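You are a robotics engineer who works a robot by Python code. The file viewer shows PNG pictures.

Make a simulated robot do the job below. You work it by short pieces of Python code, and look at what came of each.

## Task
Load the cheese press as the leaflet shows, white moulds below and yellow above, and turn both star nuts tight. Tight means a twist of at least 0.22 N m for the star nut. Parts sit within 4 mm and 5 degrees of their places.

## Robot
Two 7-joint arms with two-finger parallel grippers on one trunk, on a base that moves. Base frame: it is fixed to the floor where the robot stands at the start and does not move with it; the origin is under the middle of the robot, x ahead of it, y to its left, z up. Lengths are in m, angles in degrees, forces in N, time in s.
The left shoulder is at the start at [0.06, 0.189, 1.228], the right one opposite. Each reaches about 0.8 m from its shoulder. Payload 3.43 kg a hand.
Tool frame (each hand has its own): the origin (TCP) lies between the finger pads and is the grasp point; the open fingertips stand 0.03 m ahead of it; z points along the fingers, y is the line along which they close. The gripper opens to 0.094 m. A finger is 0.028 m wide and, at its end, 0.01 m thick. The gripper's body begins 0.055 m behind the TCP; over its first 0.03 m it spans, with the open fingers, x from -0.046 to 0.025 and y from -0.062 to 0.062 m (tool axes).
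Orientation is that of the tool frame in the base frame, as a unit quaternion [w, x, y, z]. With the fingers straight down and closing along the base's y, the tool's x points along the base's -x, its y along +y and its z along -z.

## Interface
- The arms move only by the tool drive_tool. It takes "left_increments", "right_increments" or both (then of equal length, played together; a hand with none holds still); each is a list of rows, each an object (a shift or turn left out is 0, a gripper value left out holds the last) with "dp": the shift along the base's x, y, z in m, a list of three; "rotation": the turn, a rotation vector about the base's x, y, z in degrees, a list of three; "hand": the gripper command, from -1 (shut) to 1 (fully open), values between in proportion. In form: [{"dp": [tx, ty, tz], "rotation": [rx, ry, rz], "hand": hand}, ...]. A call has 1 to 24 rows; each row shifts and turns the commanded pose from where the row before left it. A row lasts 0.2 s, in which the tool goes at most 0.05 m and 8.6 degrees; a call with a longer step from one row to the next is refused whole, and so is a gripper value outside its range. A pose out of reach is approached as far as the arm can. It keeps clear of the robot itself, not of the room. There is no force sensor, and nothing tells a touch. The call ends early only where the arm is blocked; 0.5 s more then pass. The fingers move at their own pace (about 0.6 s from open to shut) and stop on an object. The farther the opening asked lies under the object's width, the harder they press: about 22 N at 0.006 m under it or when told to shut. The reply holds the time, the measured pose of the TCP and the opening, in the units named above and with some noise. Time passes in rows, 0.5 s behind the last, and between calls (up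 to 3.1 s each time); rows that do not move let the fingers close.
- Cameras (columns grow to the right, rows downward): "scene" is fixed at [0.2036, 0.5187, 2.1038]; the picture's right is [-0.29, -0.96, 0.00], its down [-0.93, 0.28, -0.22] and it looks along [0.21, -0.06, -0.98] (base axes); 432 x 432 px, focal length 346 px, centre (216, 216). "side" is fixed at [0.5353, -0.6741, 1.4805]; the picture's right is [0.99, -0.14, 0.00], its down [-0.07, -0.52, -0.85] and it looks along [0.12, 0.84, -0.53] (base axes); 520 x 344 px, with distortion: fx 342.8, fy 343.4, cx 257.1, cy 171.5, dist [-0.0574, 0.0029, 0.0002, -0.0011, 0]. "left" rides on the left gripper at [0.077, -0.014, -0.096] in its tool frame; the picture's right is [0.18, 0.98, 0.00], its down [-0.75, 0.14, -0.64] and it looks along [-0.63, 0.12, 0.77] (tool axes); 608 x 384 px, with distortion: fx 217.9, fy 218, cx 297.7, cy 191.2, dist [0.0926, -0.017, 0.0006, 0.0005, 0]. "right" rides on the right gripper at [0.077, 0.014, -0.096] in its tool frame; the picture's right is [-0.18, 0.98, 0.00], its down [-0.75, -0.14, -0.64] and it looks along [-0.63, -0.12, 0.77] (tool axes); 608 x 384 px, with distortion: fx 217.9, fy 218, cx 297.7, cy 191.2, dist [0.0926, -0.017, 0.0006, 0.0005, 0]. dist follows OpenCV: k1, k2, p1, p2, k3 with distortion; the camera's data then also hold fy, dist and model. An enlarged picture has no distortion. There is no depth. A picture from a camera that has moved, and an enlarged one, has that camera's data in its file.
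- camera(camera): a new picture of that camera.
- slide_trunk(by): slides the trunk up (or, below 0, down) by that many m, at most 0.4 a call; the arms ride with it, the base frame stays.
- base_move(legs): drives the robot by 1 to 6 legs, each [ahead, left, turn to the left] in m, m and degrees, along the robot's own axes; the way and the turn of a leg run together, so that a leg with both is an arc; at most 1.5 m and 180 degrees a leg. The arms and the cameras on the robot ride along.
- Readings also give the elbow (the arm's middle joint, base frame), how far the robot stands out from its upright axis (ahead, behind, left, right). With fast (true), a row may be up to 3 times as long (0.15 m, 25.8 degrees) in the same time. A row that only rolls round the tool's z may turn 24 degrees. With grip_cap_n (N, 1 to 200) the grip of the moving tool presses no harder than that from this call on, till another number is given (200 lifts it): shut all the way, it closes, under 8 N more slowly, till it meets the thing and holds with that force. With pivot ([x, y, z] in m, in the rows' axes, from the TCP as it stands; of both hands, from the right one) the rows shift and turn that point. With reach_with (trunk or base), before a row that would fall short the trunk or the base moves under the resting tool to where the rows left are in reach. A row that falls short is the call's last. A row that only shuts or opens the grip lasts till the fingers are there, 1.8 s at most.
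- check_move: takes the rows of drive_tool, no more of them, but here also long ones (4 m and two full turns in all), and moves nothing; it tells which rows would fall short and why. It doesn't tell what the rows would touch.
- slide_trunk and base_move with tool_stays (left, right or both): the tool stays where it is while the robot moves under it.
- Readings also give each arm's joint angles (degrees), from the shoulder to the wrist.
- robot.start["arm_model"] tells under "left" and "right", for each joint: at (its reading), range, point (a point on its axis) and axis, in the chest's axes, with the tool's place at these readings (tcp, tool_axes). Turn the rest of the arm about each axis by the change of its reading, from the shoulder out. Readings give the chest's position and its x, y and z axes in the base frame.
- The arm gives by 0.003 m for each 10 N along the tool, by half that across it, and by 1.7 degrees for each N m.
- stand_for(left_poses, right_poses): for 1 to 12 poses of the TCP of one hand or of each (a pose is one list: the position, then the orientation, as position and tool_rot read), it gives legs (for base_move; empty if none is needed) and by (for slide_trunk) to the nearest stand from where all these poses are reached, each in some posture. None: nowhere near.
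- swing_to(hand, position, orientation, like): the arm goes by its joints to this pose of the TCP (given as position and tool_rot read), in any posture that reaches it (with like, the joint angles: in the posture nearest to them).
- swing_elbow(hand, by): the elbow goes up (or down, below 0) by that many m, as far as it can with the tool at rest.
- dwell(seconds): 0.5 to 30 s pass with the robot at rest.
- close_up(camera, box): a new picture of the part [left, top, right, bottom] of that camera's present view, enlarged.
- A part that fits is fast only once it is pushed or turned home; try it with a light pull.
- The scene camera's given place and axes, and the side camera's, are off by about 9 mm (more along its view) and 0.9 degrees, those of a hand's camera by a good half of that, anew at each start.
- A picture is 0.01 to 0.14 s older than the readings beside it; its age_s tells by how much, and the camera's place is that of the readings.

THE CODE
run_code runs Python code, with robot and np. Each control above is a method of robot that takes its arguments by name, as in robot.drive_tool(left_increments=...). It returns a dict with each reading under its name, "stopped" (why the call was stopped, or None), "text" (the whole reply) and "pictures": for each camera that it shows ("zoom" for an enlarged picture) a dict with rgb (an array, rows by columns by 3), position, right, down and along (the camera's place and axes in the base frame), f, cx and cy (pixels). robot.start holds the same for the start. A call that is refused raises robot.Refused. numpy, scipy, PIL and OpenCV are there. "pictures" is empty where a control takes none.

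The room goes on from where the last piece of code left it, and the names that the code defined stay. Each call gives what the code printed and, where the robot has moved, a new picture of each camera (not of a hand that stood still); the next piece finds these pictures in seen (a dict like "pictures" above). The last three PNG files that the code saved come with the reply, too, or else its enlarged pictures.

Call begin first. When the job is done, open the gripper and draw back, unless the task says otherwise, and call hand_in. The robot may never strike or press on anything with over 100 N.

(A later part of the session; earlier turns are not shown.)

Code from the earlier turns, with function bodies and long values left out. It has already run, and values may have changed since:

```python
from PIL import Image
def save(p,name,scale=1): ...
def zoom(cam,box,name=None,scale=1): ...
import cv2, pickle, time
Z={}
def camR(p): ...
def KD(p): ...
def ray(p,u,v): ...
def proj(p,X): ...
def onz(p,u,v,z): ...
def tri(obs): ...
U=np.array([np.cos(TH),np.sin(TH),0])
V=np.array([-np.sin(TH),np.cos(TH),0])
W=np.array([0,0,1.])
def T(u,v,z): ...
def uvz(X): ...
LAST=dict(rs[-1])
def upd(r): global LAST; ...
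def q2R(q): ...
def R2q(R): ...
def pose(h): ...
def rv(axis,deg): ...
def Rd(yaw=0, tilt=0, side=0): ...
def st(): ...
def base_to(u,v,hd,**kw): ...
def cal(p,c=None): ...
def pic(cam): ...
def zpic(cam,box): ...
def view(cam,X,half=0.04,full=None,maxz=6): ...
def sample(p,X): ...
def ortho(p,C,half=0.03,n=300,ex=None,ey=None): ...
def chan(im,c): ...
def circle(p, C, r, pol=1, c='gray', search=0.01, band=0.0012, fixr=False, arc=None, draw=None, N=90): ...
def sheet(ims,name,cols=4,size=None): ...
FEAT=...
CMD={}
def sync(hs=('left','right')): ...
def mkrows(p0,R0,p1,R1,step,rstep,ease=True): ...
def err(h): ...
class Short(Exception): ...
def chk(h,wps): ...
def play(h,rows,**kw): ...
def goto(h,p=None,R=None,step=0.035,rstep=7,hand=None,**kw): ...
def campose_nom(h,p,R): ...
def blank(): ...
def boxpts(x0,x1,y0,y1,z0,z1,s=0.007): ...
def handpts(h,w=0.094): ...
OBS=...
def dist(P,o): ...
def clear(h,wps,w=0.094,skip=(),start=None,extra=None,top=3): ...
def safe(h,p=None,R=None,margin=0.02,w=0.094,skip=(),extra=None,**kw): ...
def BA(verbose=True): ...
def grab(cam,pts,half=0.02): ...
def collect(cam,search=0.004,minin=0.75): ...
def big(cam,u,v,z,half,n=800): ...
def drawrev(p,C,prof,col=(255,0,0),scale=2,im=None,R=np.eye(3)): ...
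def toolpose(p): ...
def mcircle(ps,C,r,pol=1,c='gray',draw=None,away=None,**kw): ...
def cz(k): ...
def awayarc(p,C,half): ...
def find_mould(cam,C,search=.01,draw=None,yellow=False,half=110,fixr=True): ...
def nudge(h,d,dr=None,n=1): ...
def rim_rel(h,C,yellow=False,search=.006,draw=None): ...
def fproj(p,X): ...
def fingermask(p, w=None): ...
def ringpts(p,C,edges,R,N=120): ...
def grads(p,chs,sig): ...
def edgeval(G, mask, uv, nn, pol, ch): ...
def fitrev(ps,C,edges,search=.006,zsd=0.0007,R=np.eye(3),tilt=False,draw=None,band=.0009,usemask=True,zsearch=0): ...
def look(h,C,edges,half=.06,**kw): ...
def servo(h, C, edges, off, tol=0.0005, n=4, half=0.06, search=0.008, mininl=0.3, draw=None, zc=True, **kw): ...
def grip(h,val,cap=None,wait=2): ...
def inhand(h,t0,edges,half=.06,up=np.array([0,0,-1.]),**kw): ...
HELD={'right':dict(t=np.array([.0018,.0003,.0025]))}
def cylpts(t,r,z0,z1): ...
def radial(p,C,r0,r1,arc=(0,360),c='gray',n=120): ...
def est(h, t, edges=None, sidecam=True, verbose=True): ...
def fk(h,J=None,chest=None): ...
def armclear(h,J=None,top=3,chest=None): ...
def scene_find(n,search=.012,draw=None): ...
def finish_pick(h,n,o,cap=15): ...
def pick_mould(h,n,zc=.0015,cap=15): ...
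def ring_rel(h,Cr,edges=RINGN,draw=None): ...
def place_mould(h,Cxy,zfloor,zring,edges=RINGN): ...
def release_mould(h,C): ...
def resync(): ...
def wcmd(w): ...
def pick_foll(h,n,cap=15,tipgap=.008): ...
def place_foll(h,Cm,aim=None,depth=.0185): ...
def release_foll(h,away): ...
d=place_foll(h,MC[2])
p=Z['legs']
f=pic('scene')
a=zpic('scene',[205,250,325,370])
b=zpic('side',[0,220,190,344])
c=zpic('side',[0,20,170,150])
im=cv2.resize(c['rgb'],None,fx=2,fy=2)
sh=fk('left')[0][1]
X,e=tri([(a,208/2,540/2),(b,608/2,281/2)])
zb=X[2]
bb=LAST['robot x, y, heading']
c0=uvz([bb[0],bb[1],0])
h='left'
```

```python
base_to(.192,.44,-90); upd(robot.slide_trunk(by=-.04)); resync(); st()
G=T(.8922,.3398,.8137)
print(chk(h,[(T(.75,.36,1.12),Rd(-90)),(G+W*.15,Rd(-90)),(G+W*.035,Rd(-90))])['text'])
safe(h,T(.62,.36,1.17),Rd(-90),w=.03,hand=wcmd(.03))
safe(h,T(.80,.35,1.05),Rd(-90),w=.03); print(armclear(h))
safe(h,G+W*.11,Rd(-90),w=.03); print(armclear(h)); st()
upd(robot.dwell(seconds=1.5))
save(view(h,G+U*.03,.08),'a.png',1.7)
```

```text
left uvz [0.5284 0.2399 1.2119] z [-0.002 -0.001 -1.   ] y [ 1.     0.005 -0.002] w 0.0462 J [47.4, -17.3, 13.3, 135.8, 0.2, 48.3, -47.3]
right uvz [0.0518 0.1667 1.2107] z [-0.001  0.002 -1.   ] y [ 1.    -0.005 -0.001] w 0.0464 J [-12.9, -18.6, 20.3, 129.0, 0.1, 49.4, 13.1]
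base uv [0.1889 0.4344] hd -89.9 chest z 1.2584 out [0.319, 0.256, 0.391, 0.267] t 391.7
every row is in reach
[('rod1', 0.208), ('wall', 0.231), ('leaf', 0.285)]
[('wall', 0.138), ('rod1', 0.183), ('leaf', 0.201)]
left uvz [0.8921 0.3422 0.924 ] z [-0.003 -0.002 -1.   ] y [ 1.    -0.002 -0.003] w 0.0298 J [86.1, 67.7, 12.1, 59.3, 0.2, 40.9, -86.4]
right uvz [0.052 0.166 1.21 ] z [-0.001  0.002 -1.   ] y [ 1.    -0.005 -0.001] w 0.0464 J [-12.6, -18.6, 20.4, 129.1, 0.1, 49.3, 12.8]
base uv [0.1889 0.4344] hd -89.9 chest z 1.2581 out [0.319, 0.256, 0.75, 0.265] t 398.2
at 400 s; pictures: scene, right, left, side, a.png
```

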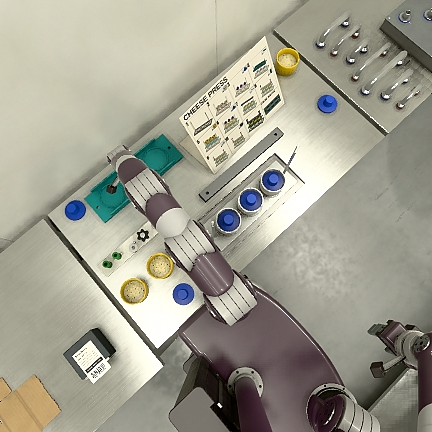

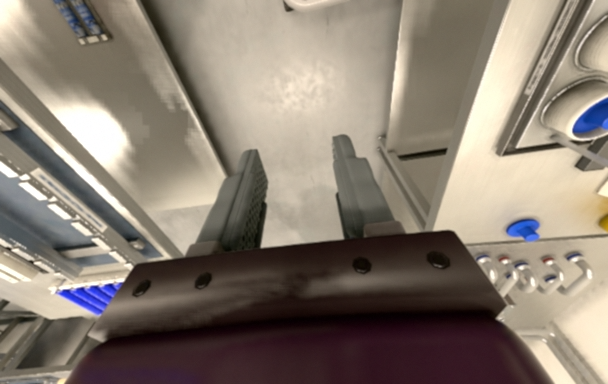

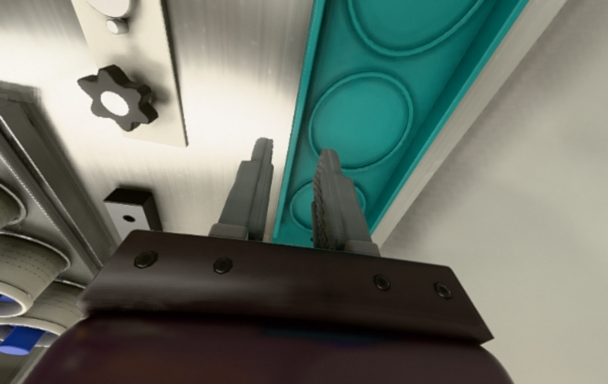

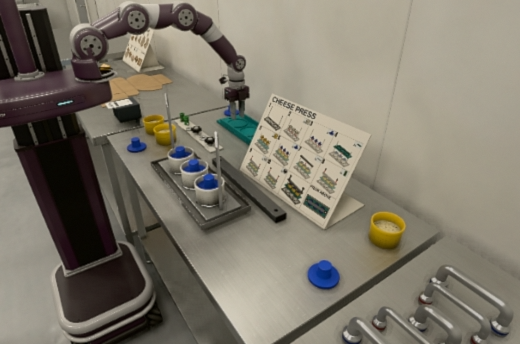

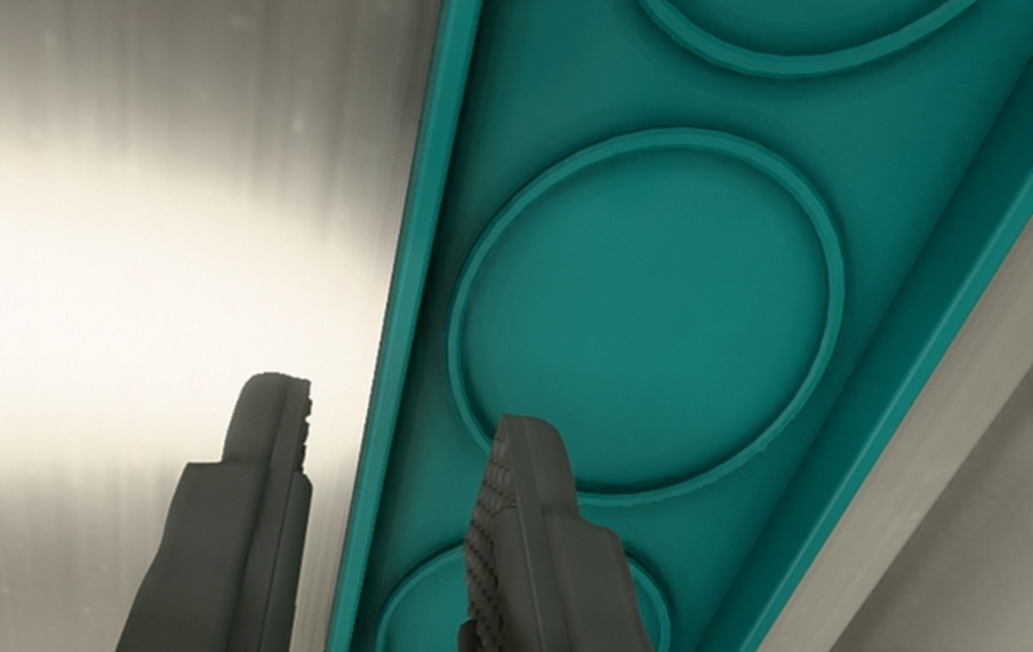

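```python
TRING=[(.0452,0,'far',180,-1,'teal'),(.0493,0,'far',180,1,'teal')]
TC=(FEAT['ph1'][0]+FEAT['ph2'][0])/2; TC[2]=.8172
dr=[]
off=-U*.0607+W*.031+U*.0008
o=servo(h,TC,TRING,off+W*.025,zsd=.0005,draw=dr,tol=.0007)
nudge(h,o['C']+off-o['tp'],n=4)
o=look(h,TC,TRING,search=.003,zsd=.001,draw=dr); d=o['C']+off-o['tp']; print(uvz(d)*1000,o['inl'],uvz(o['C']),err(h))
sheet(dr,'a.png')
```

```text
servo [  1.45  -1.22 -51.49] inl 0.74 at [0.9533 0.3396 0.8172]
Traceback (most recent call last):
  File "code57", line 6, in <module>
    o=servo(h,TC,TRING,off+W*.025,zsd=.0005,draw=dr,tol=.0007)
  File "code29", line 15, in servo
    nudge(h,d)
    ~~~~~^^^^^
  File "code27", line 4, in nudge
    return play(h,rows)
  File "code11", line 24, in play
    ch=rows[i:i+24]; r=upd(robot.drive_tool(**{h+'_increments':ch},**kw))
                           ~~~~~~~~~~~~~~~~^^^^^^^^^^^^^^^^^^^^^^^^^^^^^
Refused: row 1 steps farther than a row can; nothing moved
at 400 s; pictures: scene, side, 1168_zoom.png
```

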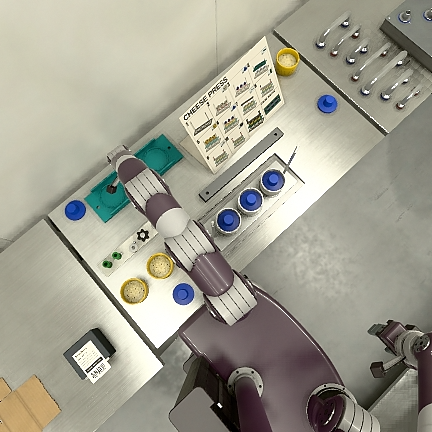

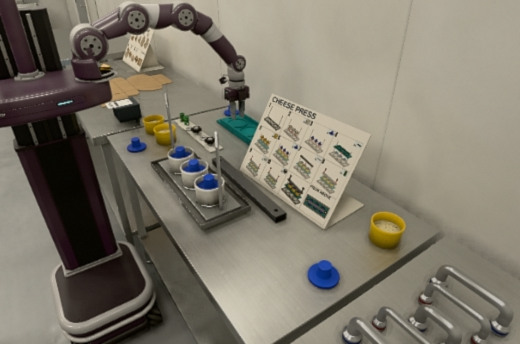

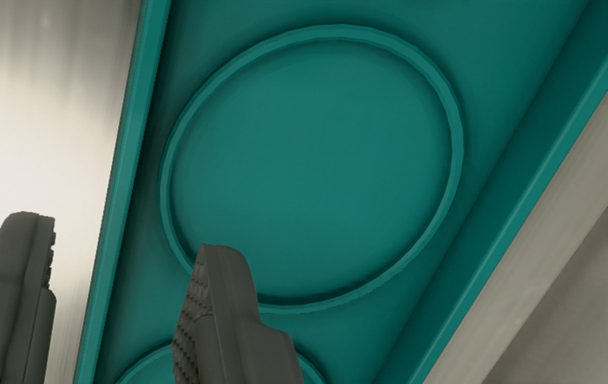

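```python
def nudge(h,d,dr=None,n=1):
    n=int(max(n,np.ceil(np.linalg.norm(d)/.015),0 if dr is None else np.ceil(np.linalg.norm(dr)/3)))
    rows=[dict(dp=(np.array(d)/n).tolist(),rotation=(np.zeros(3) if dr is None else np.array(dr)/n).tolist()) for i in range(n)]
    return play(h,rows)
dr=[]
o=servo(h,TC,TRING,off+W*.025,zsd=.0005,draw=dr,tol=.0007)
nudge(h,o['C']+off-o['tp'],n=4)
o=look(h,TC,TRING,search=.003,zsd=.001,draw=dr); d=o['C']+off-o['tp']; print(uvz(d)*1000,o['inl'],uvz(o['C']),err(h))
sheet(dr,'a.png')
```

```text
servo [  1.44  -1.24 -51.5 ] inl 0.75 at [0.9533 0.3396 0.8172]
  servo [-1.14 -0.51  1.59] inl 0.69 at [0.9529 0.3389 0.8165]
  servo [ 0.01  0.92 -0.2 ] inl 0.65 at [0.9539 0.3384 0.8164]
  servo [0.06 0.23 0.09] inl 0.7 at [0.9538 0.3387 0.8161]
[ 0.4828  0.1272 -0.0962] 0.5625 [0.9534 0.3394 0.8164] (array([ 2.6462,  1.0882, -1.2744]), array([-0.061 ,  0.0969, -0.1207]))
at 403 s; pictures: scene, left, side, a.png
```

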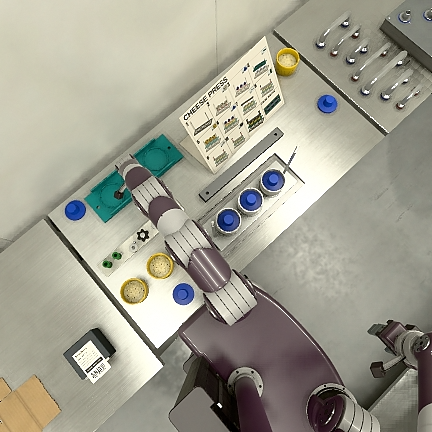

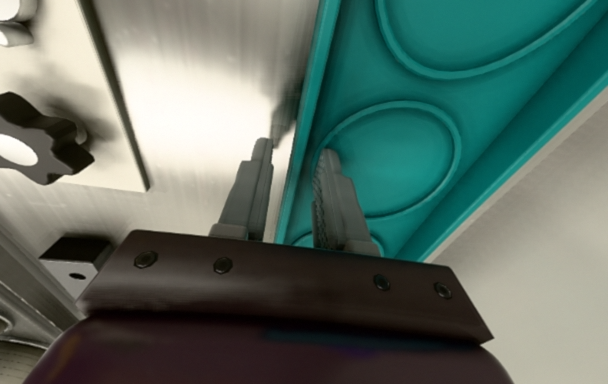

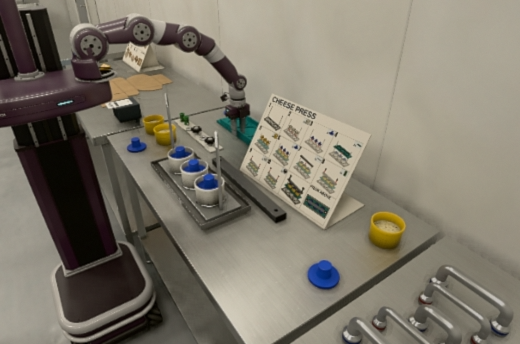

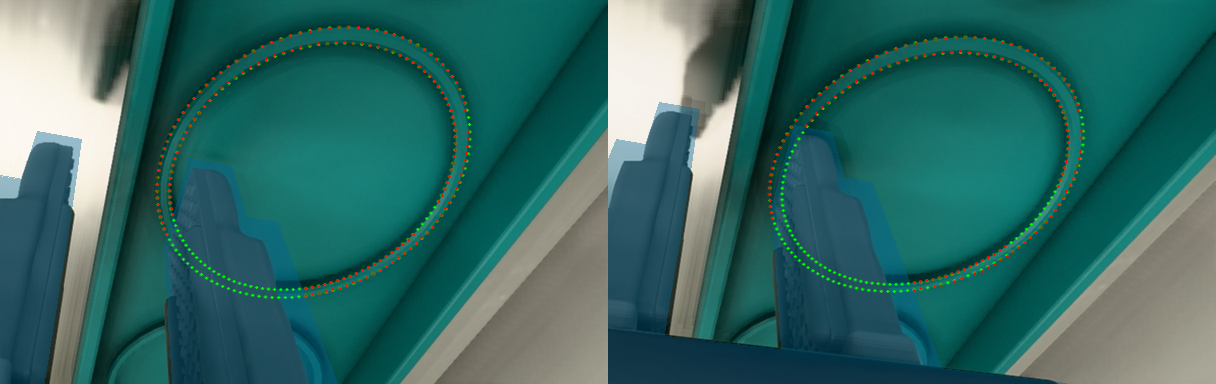

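```python
print(grip(h,wcmd(.0075)))
o=look(h,TC,TRING,search=.003,zsd=.002); print(o['t'],uvz(o['C']))
nudge(h,-W*.0028,n=2)
o=look(h,TC,TRING,search=.003,zsd=.002); print(o['t'],uvz(o['C']),err(h))
save(view(h,TC-U*.058,.025),'a.png',1.7)
```

```text
0.0082
[-0.0002  0.0606  0.0309] [0.9526 0.338  0.816 ]
[0.0004 0.0608 0.0286] [0.9535 0.3389 0.8173] (array([-0.7112,  1.2553, -0.3744]), array([ 0.0969,  0.061 , -0.1207]))
at 405 s; pictures: scene, left, side, a.png
```

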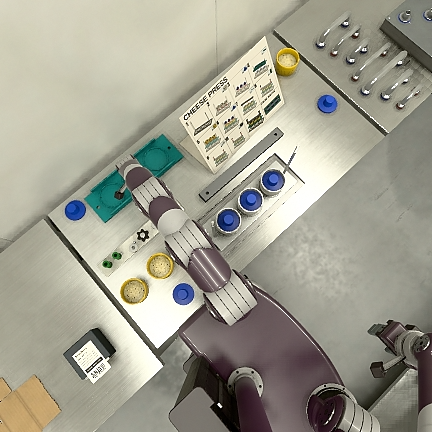

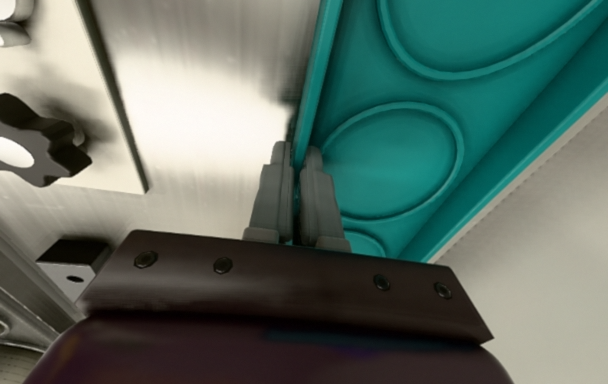

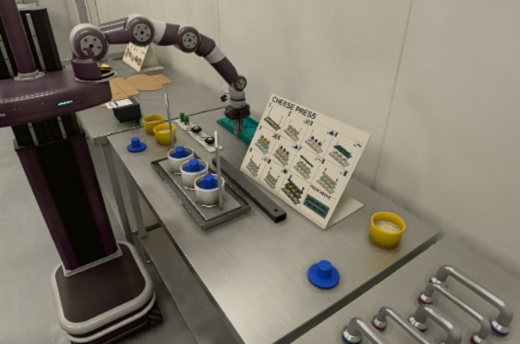

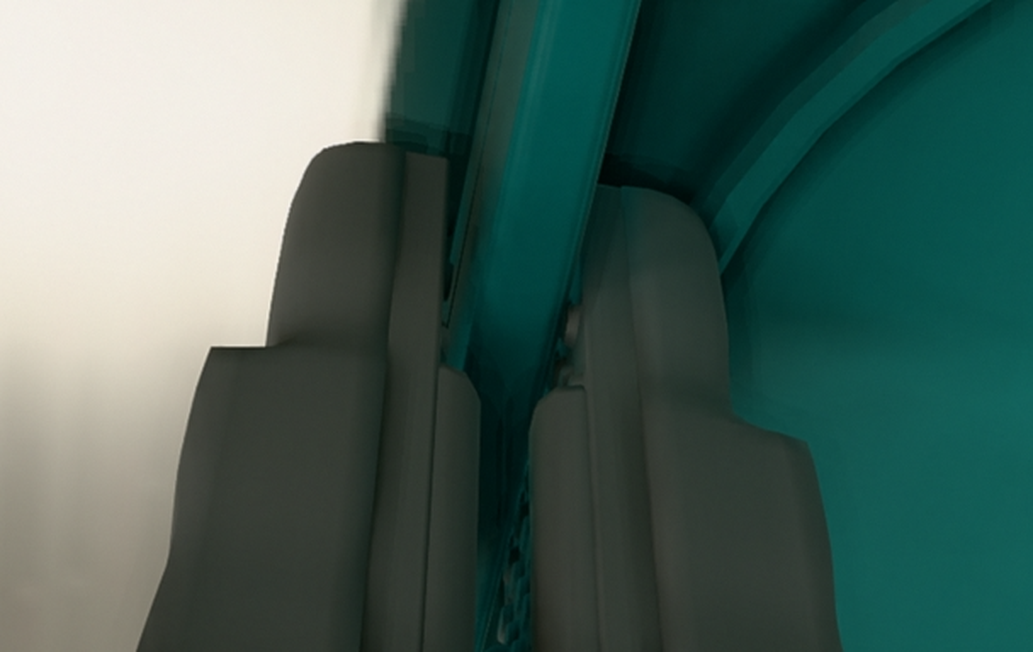

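```python
print(grip(h,-1,200,wait=3))
TRING=[(.0452,0,'far',180,-1,'teal'),(.0493,0,'far',180,1,'teal')]
def plate_hand(t0,up,draw=None,search=.004):
    return inhand(h,t0,TRING,search=search,zsd=.005,tilt=True,up=up,draw=draw,zsearch=.004)
o=plate_hand(np.array([.0004,.0608,.0286]),np.array([0,0,-1.])); print(o['t'],o['up'],o['inl'])
for dz in (.004,.006,.01,.015):
    nudge(h,W*dz,n=3); dr=[]; o=plate_hand(o['t'],o['up'],dr); print(dz,o['t'],o['up'],round(o['inl'],2),uvz(o['C']),LAST['left_gripper_width'],err(h))
sheet(dr,'a.png'); save(view('side',G+U*.06,.12),'b.png',2)
```

```text
0.0059
[0.0001 0.0605 0.0292] [ 0.0089 -0.0077 -0.9999] 0.5875
0.004 [0.0002 0.0604 0.0292] [ 0.0098 -0.0035 -0.9999] 0.61 [0.9511 0.3382 0.8167] 0.0059 (array([-1.4646,  0.84  , -3.6744]), array([ 0.0466,  0.5708, -0.1207]))
0.006 [0.0002 0.0604 0.0297] [ 0.0092  0.0033 -1.    ] 0.57 [0.9521 0.3385 0.8217] 0.0059 (array([-0.2867,  2.6042, -3.1744]), array([ 0.1185,  0.8875, -0.1819]))
0.01 [0.0002 0.0604 0.0298] [ 0.0101  0.0047 -0.9999] 0.58 [0.9526 0.3402 0.8353] 0.0059 (array([ 0.6978,  2.5761, -0.6744]), array([ 0.1938,  0.1221, -0.1207]))
0.015 [0.0001 0.0604 0.0297] [ 0.0081  0.0038 -1.    ] 0.59 [0.9531 0.339  0.8506] 0.0059 (array([ 0.9759,  1.9993, -0.9744]), array([ 0.1938,  0.1221, -0.1207]))
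at 411 s; pictures: scene, left, side, a.png, b.png
```

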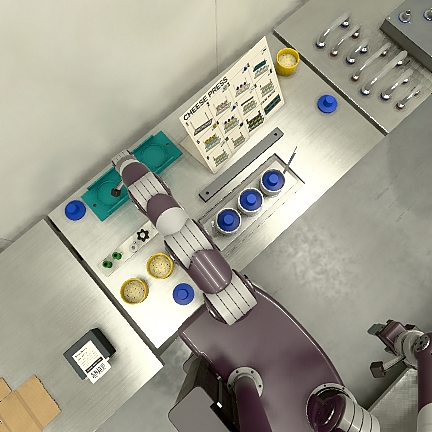

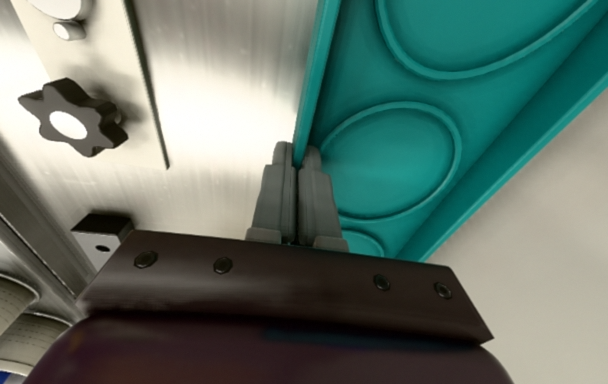

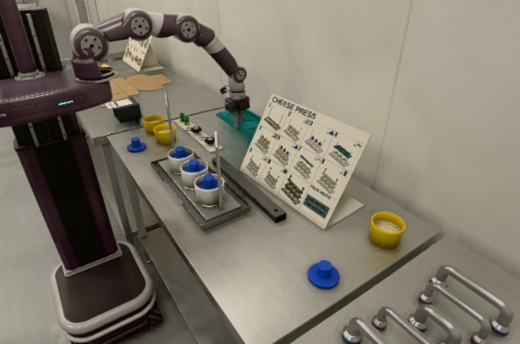

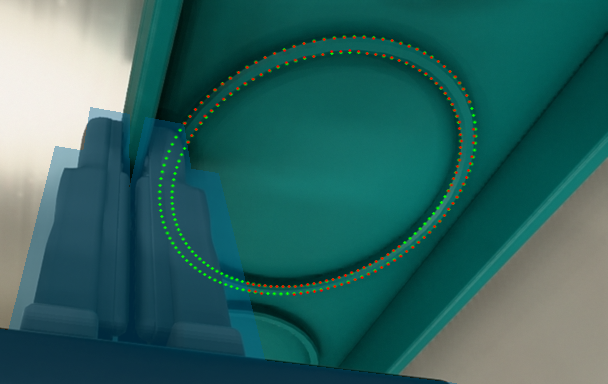

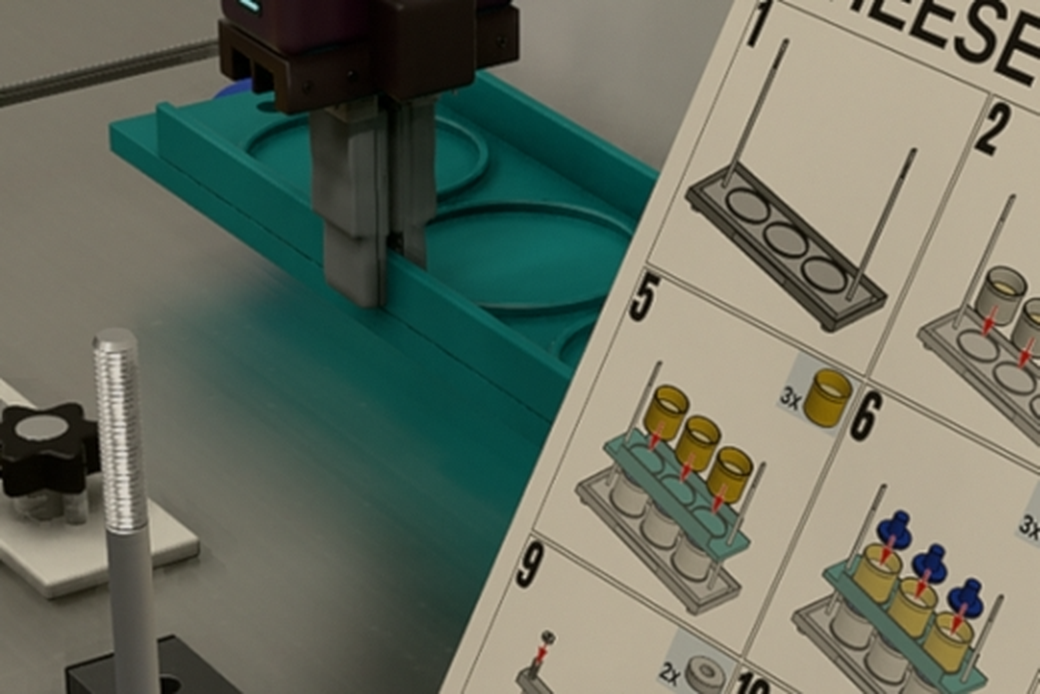

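```python
exP=boxpts(-.2,.2,-.003,.125,.009,.046,.012); OBS.pop('teal'); kwP=dict(extra=exP,w=.006,step=.018,rstep=3)
HELD[h]=dict(t=o['t'],up=o['up'],ex=exP)
safe(h,T(.875,.35,.95),margin=.008,**kwP)
safe(h,T(.80,.37,1.08),margin=.015,**kwP)
safe(h,T(.72,.36,1.20),margin=.015,**kwP)
safe(h,T(.60,.22,1.20),margin=.015,**kwP)
o=plate_hand(o['t'],o['up']); print(o['t'],o['up'],o['inl']); st(); blank()
```

```text
[0.0001 0.0605 0.0299] [ 0.0119  0.0036 -0.9999] 0.525
left uvz [0.6024 0.2197 1.1998] z [-0.002  0.003 -1.   ] y [ 1.    -0.002 -0.002] w 0.0059 J [54.7, -5.3, 16.4, 122.2, -0.1, 47.0, -54.8]
right uvz [0.0518 0.1649 1.2105] z [-0.001  0.002 -1.   ] y [ 1.    -0.005 -0.001] w 0.0464 J [-12.9, -18.9, 20.8, 128.7, 0.1, 49.6, 13.1]
base uv [0.1889 0.4344] hd -89.9 chest z 1.2583 out [0.32, 0.256, 0.465, 0.266] t 421.2
at 421 s; pictures: scene, left, side, a.png
```

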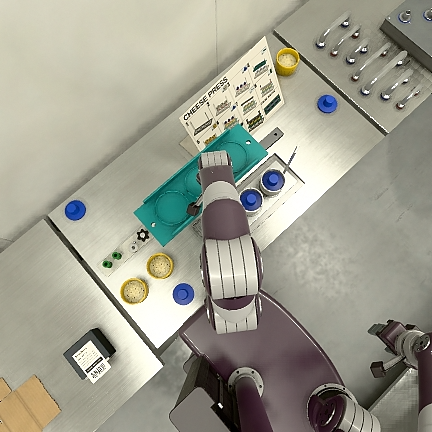

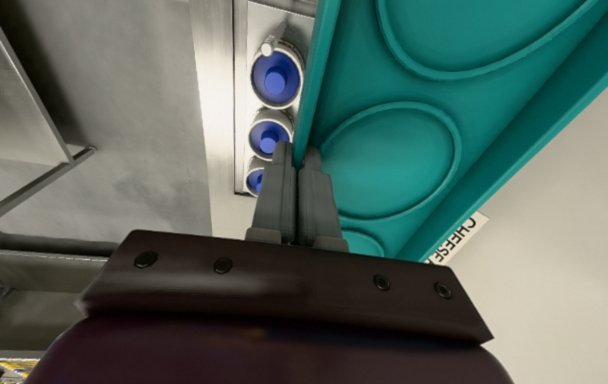

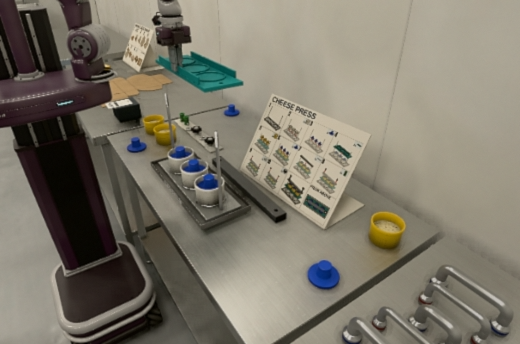

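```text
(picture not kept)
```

```python
upd(robot.slide_trunk(by=.12,tool_stays='left')); st()
base_to(.10,.25,-90,tool_stays='left'); st()
base_to(.10,.18,-45,tool_stays='left'); st()
base_to(.10,.08,0,tool_stays='left'); resync(); st()
o=plate_hand(o['t'],o['up']); print(o['t'],o['up'],o['inl']); blank()
```

```text
left uvz [0.6022 0.2193 1.1996] z [-0.002  0.003 -1.   ] y [ 1.    -0.002 -0.002] w 0.0059 J [54.6, 11.4, 20.6, 127.9, -0.3, 20.3, -54.5]
right uvz [0.0526 0.1648 1.3299] z [-0.001  0.002 -1.   ] y [ 1.    -0.005 -0.001] w 0.0464 J [-12.8, -17.5, 18.0, 129.9, 0.1, 49.7, 13.0]
base uv [0.1889 0.4344] hd -89.9 chest z 1.3745 out [0.32, 0.256, 0.464, 0.266] t 423.6
left uvz [0.6029 0.2199 1.2001] z [-0.004  0.002 -1.   ] y [ 1.     0.004 -0.004] w 0.0059 J [95.1, 16.6, 18.8, 119.7, -0.5, 25.0, -94.8]
right uvz [-0.0341 -0.0209  1.3313] z [-0.     0.004 -1.   ] y [ 1. -0. -0.] w 0.0464 J [-12.8, -17.6, 18.0, 130.0, 0.1, 49.7, 13.0]
base uv [0.0998 0.2523] hd -89.8 chest z 1.3741 out [0.319, 0.263, 0.548, 0.265] t 428.7
left uvz [0.6034 0.2185 1.199 ] z [-0.002  0.003 -1.   ] y [ 1.    -0.003 -0.002] w 0.0059 J [36.2, 17.8, 19.7, 115.7, -0.6, 26.7, -80.7]
right uvz [ 0.1963 -0.1134  1.3316] z [-0.002  0.004 -1.   ] y [0.714 0.701 0.001] w 0.0464 J [-12.9, -17.5, 18.0, 129.9, 0.1, 49.7, 13.1]
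base uv [0.1017 0.177 ] hd -45.2 chest z 1.3754 out [0.379, 0.258, 0.45, 0.266] t 437.1
left uvz [0.602  0.2197 1.1994] z [-0.     0.004 -1.   ] y [ 1.    -0.003 -0.   ] w 0.0059 J [-6.6, 35.7, 13.0, 89.3, -0.4, 41.9, -83.3]
right uvz [ 0.3735 -0.06    1.3315] z [-0.004  0.001 -1.   ] y [0.003 1.    0.001] w 0.0464 J [-12.9, -17.7, 18.0, 130.1, 0.1, 49.7, 13.2]
base uv [0.1003 0.0786] hd 0.1 chest z 1.3755 out [0.55, 0.248, 0.262, 0.267] t 446.2
[0.0001 0.0605 0.03  ] [ 0.0117  0.003  -0.9999] 0.5458333333333333
at 446 s; pictures: scene, right, side, a.png
```

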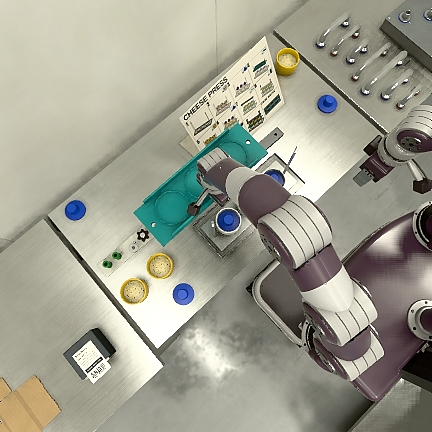

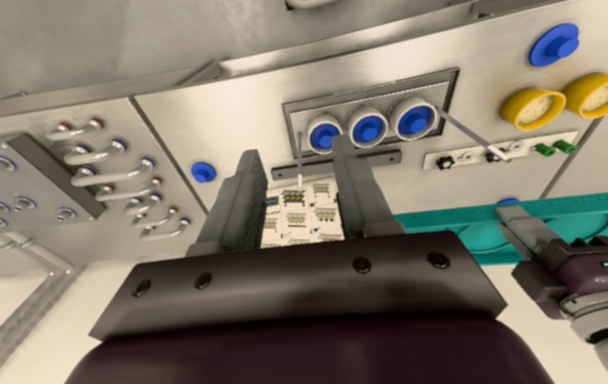

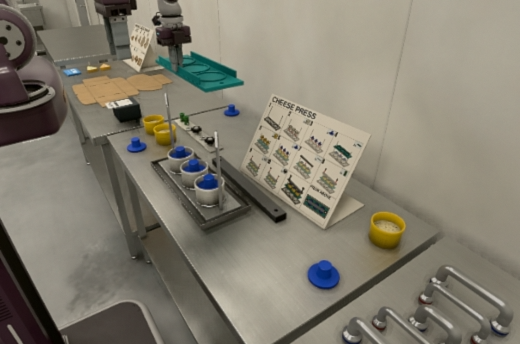

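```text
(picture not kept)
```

```python
safe('right',T(.37,-.20,1.28),Rd(0),w=.046,hand=1)
base_to(.115,-.03,0,tool_stays='left'); resync()
# rod tops again, from the scene camera, in case the press has shifted
safe(h,T(.66,.10,1.20),margin=.015,**kwP)
for k in ('rt1','rt2'):
    p=view('scene',FEAT[k][0],.02); o_=circle(p,FEAT[k][0],.004,0,'gray',search=.004,band=.0006); print(k,o_ and (uvz(o_[0]-FEAT[k][0])*1000,o_[1:]))
safe(h,T(.5085,.087,1.16),margin=.015,**kwP); st()
safe('right',T(.47,-.17,1.16),Rd(30),margin=.015)
PH={1:np.array([.1794,.0605,.0330]),2:np.array([-.1794,.0605,.0330])}
ims=[]
for k in (1,2):
    X=est(h,PH[k],verbose=False); print(k,uvz(X))
    for c in ('scene','side','right'):
        p=view(c,X,.03)
        if p is not None: ims.append(ortho(p,X,.025,300))
        else: ims.append(np.zeros((300,300,3),np.uint8))
sheet(ims,'a.png',3)
```

```text
rt1 (array([0.0368, 0.0029, 0.    ]), (np.float64(0.003957025172057504), 5.0528963739604954e-05, np.float64(0.9)))
rt2 (array([ 3.8986, -2.2946,  0.    ]), (np.float64(0.003853574227368637), 0.000137336664511394, np.float64(0.5666666666666667)))
left uvz [0.5081 0.0869 1.1608] z [-0.     0.004 -1.   ] y [ 1. -0. -0.] w 0.0058 J [-12.5, 22.8, 27.0, 108.2, -0.8, 21.8, -76.9]
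right uvz [ 0.3823 -0.3077  1.2822] z [-0.002 -0.002 -1.   ] y [ 0.001  1.    -0.002] w 0.0936 J [23.2, -11.8, 24.1, 131.3, -0.1, 36.5, -22.9]
base uv [ 0.1141 -0.0325] hd 0.1 chest z 1.3817 out [0.441, 0.258, 0.267, 0.34] t 457.1
1 [0.5679 0.2654 1.1271]
2 [ 0.5678 -0.0934  1.1256]
at 459 s; pictures: scene, right, left, side, a.png
```

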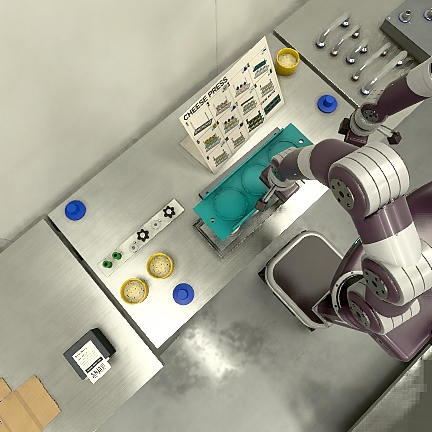

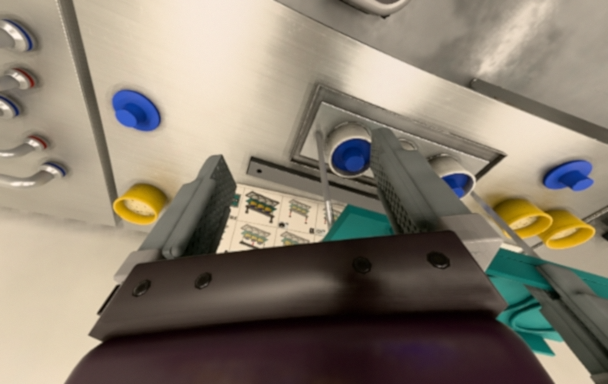

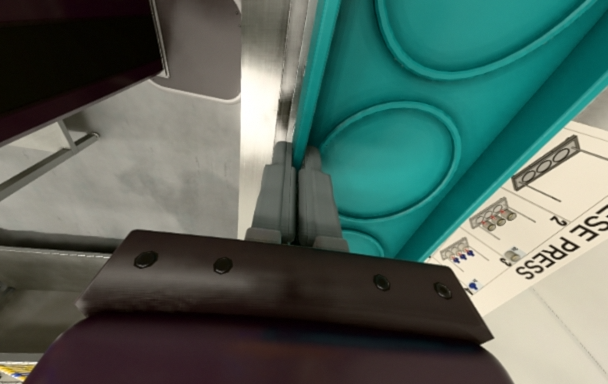

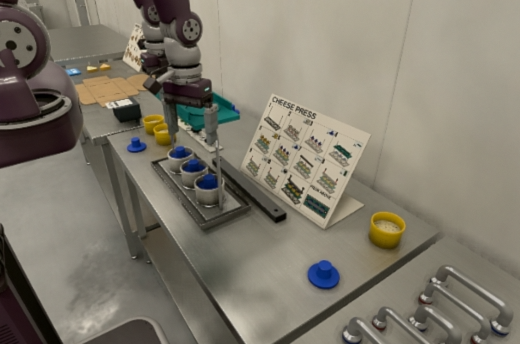

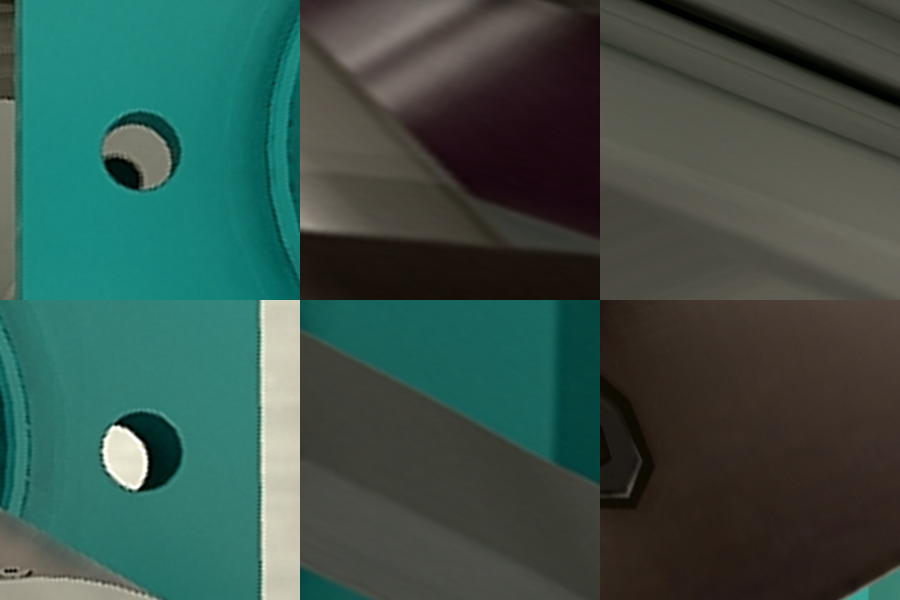

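```python
OBS['tealheld']=('box',(.505,-.115,1.11),(.635,.29,1.152))
safe('right',T(.50,-.21,1.21),Rd(60),margin=.01)
safe('right',T(.585,-.145,1.20),Rd(90),margin=.015)
del OBS['tealheld']
HOLE=[(.0065,0,'far',180,-1,'teal')]
def holes(h,PH,edges=HOLE,cams={1:('scene','side'),2:('scene','side','right')},search=.004,zsd=.002,name='a.png'):
    out={}; dr=[]
    for k in (1,2):
        X=est(h,PH[k],verbose=False); ps=[p for p in (view(c,X,.015) for c in cams[k]) if p is not None]
        o=fitrev(ps,X,edges,search=search,zsd=zsd,draw=dr,zsearch=.003); out[k]=o['C']
        print(k,'hole',uvz(o['C']),'pred',uvz(X),'inl',round(o['inl'],2),'to rod',(uvz(FEAT['rt%d'%k][0]-o['C'])*1000).round(2))
    ims=[]
    for i in dr:
        H_,W_=i.shape[:2]; ims.append(i[H_//2-100:H_//2+100,W_//2-100:W_//2+100])
    sheet(ims,name,5,size=260); return out
Hh=holes('left',PH)
save(view('right',FEAT['rt2'][0],.05),'b.png',1.6); save(view('side',FEAT['rt2'][0]+V*.05,.1),'c.png',2)
```

```text
1 hole [0.5675 0.2672 1.1294] pred [0.5679 0.2655 1.1271] inl 0.53 to rod [  1.57  -0.78 -40.7 ]
2 hole [ 0.5677 -0.0917  1.1262] pred [ 0.5678 -0.0933  1.1256] inl 0.69 to rod [  0.9   -0.64 -37.63]
at 463 s; pictures: scene, right, side, a.png, b.png, c.png
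```

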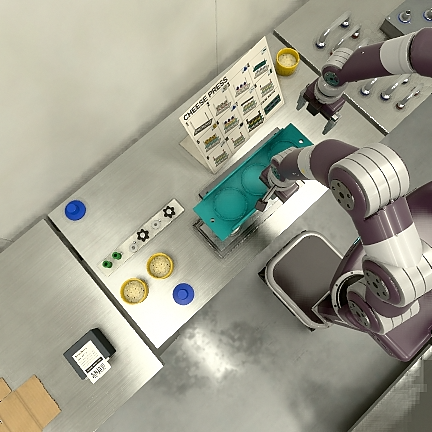

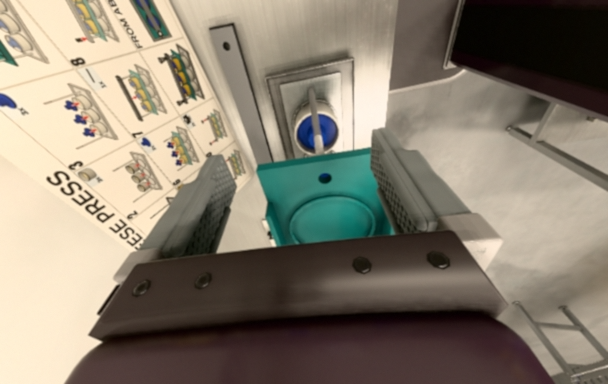

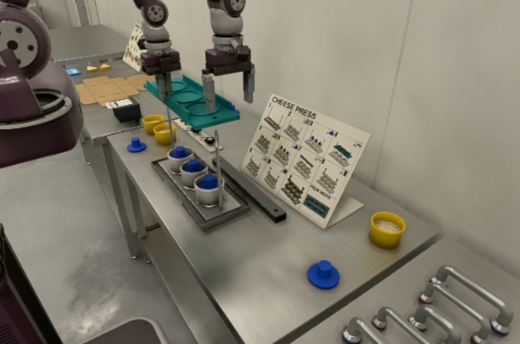

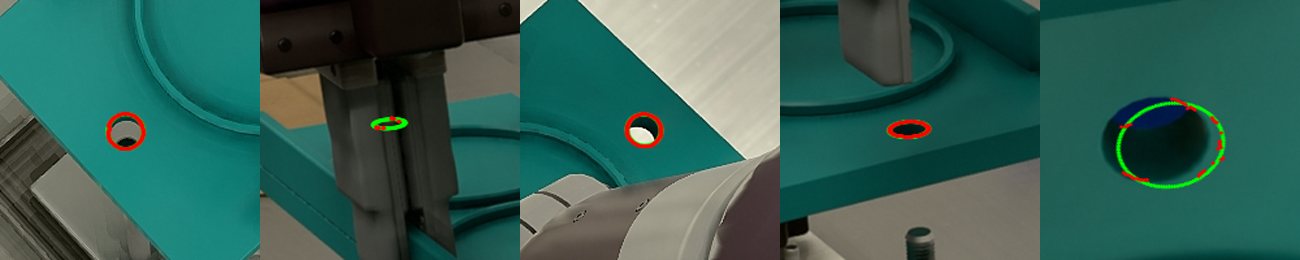

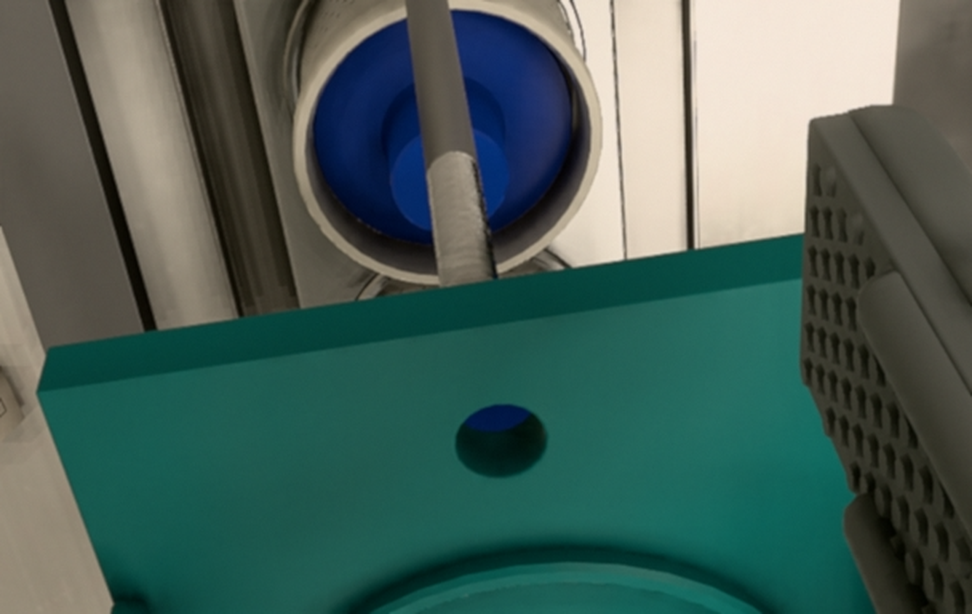

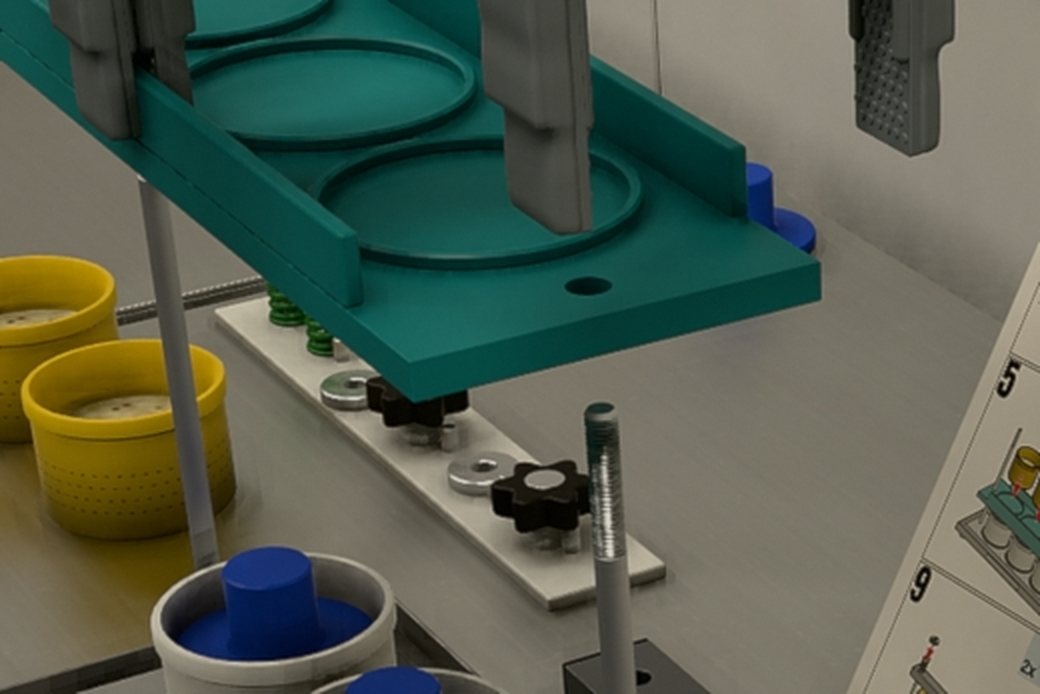

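```python
def rodprof(k): return [(.005,z) for z in (0-.001,-.02,-.04,-.08,-.12)]+[(.004,0)]
ims=[]
for c in ('side','right'):
    p=view(c,FEAT['rt2'][0]-W*.0,.035); im=drawrev(p,FEAT['rt2'][0],rodprof(2),scale=1.5); im=drawrev(p,Hh[2],[(.0065,0)],im=im,scale=1.5,col=(255,255,0)); ims.append(im)
sheet(ims,'a.png',1)
for k in (1,2):
    X=est('left',PH[k],verbose=False); o=fitrev(view('scene',X,.015),np.r_[X[:2],Hh[2][2]+(.0015 if k==1 else 0)],HOLE,search=.003,zsd=1e-5); print(k,uvz(o['C']),o['inl'])
```

```text
1 [0.5678 0.267  1.1277] 0.9666666666666667
2 [ 0.5676 -0.0916  1.1262] 0.9
at 463 s; pictures: a.png
```

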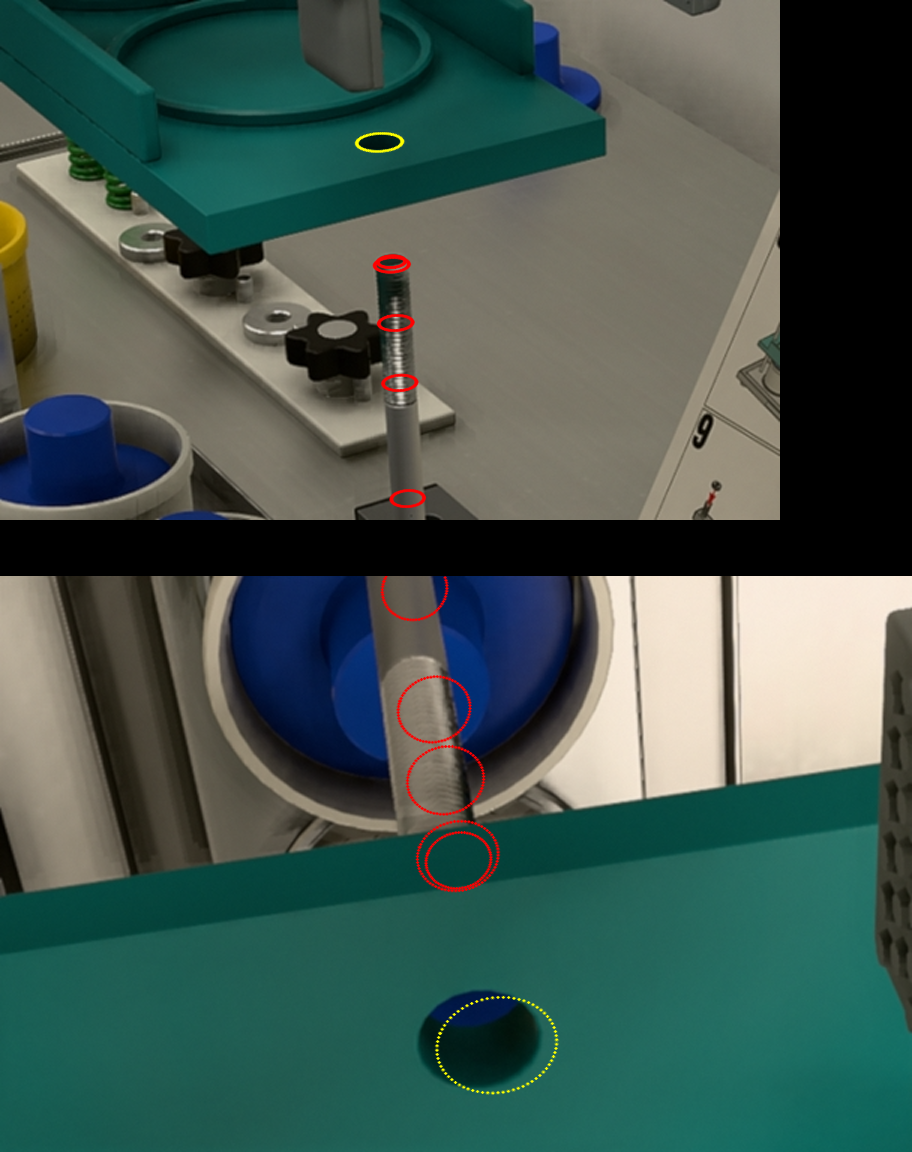

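```python
def holes2(h,PH,edges,dz1=None,draw=None):
    X2=est(h,PH[2],verbose=False); X1=est(h,PH[1],verbose=False)
    o2=fitrev([view(c,X2,.015) for c in ('scene','side')],X2,edges,search=.004,zsd=.003,zsearch=.003,draw=draw)
    X1=np.r_[X1[:2],o2['C'][2]+((X1-X2)[2] if dz1 is None else dz1)]
    o1=fitrev(view('scene',X1,.015),X1,edges,search=.004,zsd=1e-5,draw=draw)
    e1=FEAT['rt1'][0]-o1['C']; e2=FEAT['rt2'][0]-o2['C']
    print('  e1',(uvz(e1)*1000).round(2),'e2',(uvz(e2)*1000).round(2),'inl',round(o1['inl'],2),round(o2['inl'],2),'len',round(np.linalg.norm(o1['C']-o2['C']),4))
    if min(o1['inl'],o2['inl'])<.45: raise Short('hole fit')
    return e1,e2
def align2(h,PH,edges,gap,n=6,tol=.0005,gain=.8,level=True):
    # gap: wanted height of the hole's top edge above the rod top
    for i in range(n):
        e1,e2=holes2(h,PH,edges); m=(e1+e2)/2+W*gap
        if max(np.linalg.norm(e1[:2]),np.linalg.norm(e2[:2]))<tol and abs(m[2])<.001 or i==n-1: break
        yaw=-np.degrees((e1-e2)@U/.3587); pitch=np.degrees((e1-e2)[2]/.3587)*(level and i==0)
        dr_=(W*yaw+U*pitch)*gain; c=CMD[h][1]@((PH[1]+PH[2])/2)
        d=m*[gain,gain,1]-np.cross(np.radians(dr_),c)
        play(h,[dict(dp=(d/2+W*.002).tolist(),rotation=(dr_/2).tolist()),dict(dp=(d/2).tolist(),rotation=(dr_/2).tolist()),dict(dp=(-W*.002).tolist()),dict(dp=[0,0,0])])
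    return e1,e2
h='left'
nudge(h,-W*.015,n=3)
e1,e2=align2(h,PH,HOLE,.0175)
blank()
```

```text
e1 [  2.6   -1.02 -24.13] e2 [  2.21  -1.04 -22.19] inl 1.0 0.87 len 0.3588
  e1 [  0.79  -0.26 -18.33] e2 [  0.47  -0.33 -16.81] inl 0.99 0.89 len 0.3587
  e1 [ -0.65   0.16 -18.33] e2 [ -0.97   0.23 -16.83] inl 1.0 0.93 len 0.3589
  e1 [  0.04  -0.66 -18.67] e2 [ -0.49  -0.71 -17.09] inl 0.98 0.95 len 0.3588
  e1 [  0.32   0.46 -18.34] e2 [  0.05   0.41 -16.87] inl 0.99 0.95 len 0.3588
  e1 [  0.4   -0.49 -18.66] e2 [  0.19  -0.49 -16.85] inl 0.96 0.95 len 0.3588
at 468 s; pictures: scene, left, side, a.png
```

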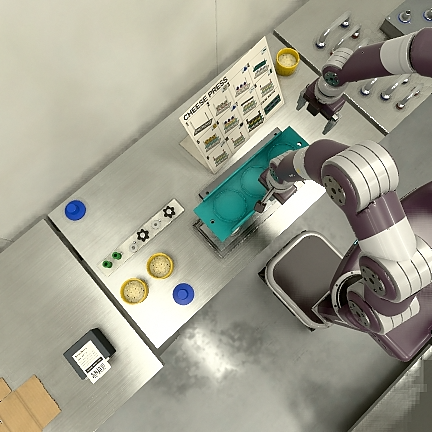

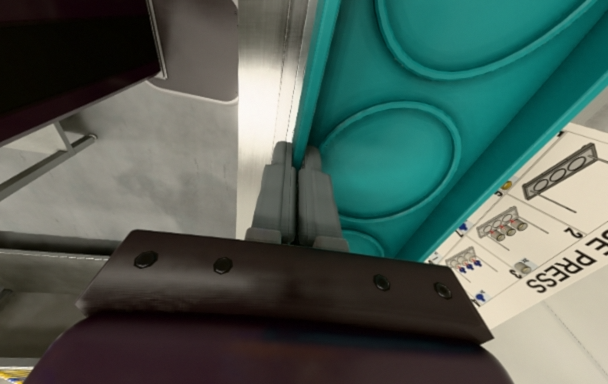

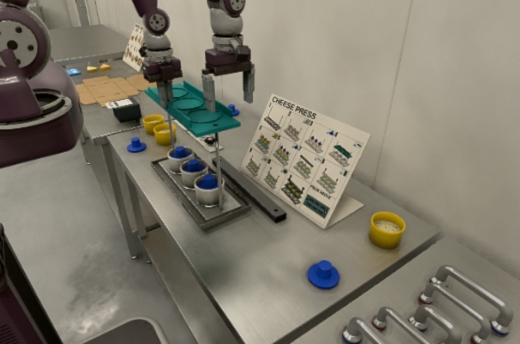

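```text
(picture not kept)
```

```python
for dz in (.004,.004,.004):
    nudge(h,-W*dz,n=2); e1,e2=holes2(h,PH,HOLE)
    if max(np.linalg.norm(e1[:2]),np.linalg.norm(e2[:2]))>.002: break
print(err(h))
ims=[ortho(view('scene',FEAT[k][0],.03),FEAT[k][0],.02,400) for k in ('rt1','rt2')]; sheet(ims,'a.png')
```

```text
e1 [  0.02  -0.44 -14.45] e2 [ -0.29  -0.42 -13.18] inl 1.0 0.95 len 0.3588
  e1 [  0.37  -0.12 -10.42] e2 [ 0.17 -0.21 -9.1 ] inl 1.0 0.96 len 0.3587
  e1 [ 0.48  0.21 -5.27] e2 [ 0.2   0.24 -3.78] inl 1.0 0.94 len 0.3588
(array([-2.0579,  1.2241,  0.197 ]), array([0.1812, 0.0301, 0.1159]))
at 470 s; pictures: scene, left, side, a.png
```

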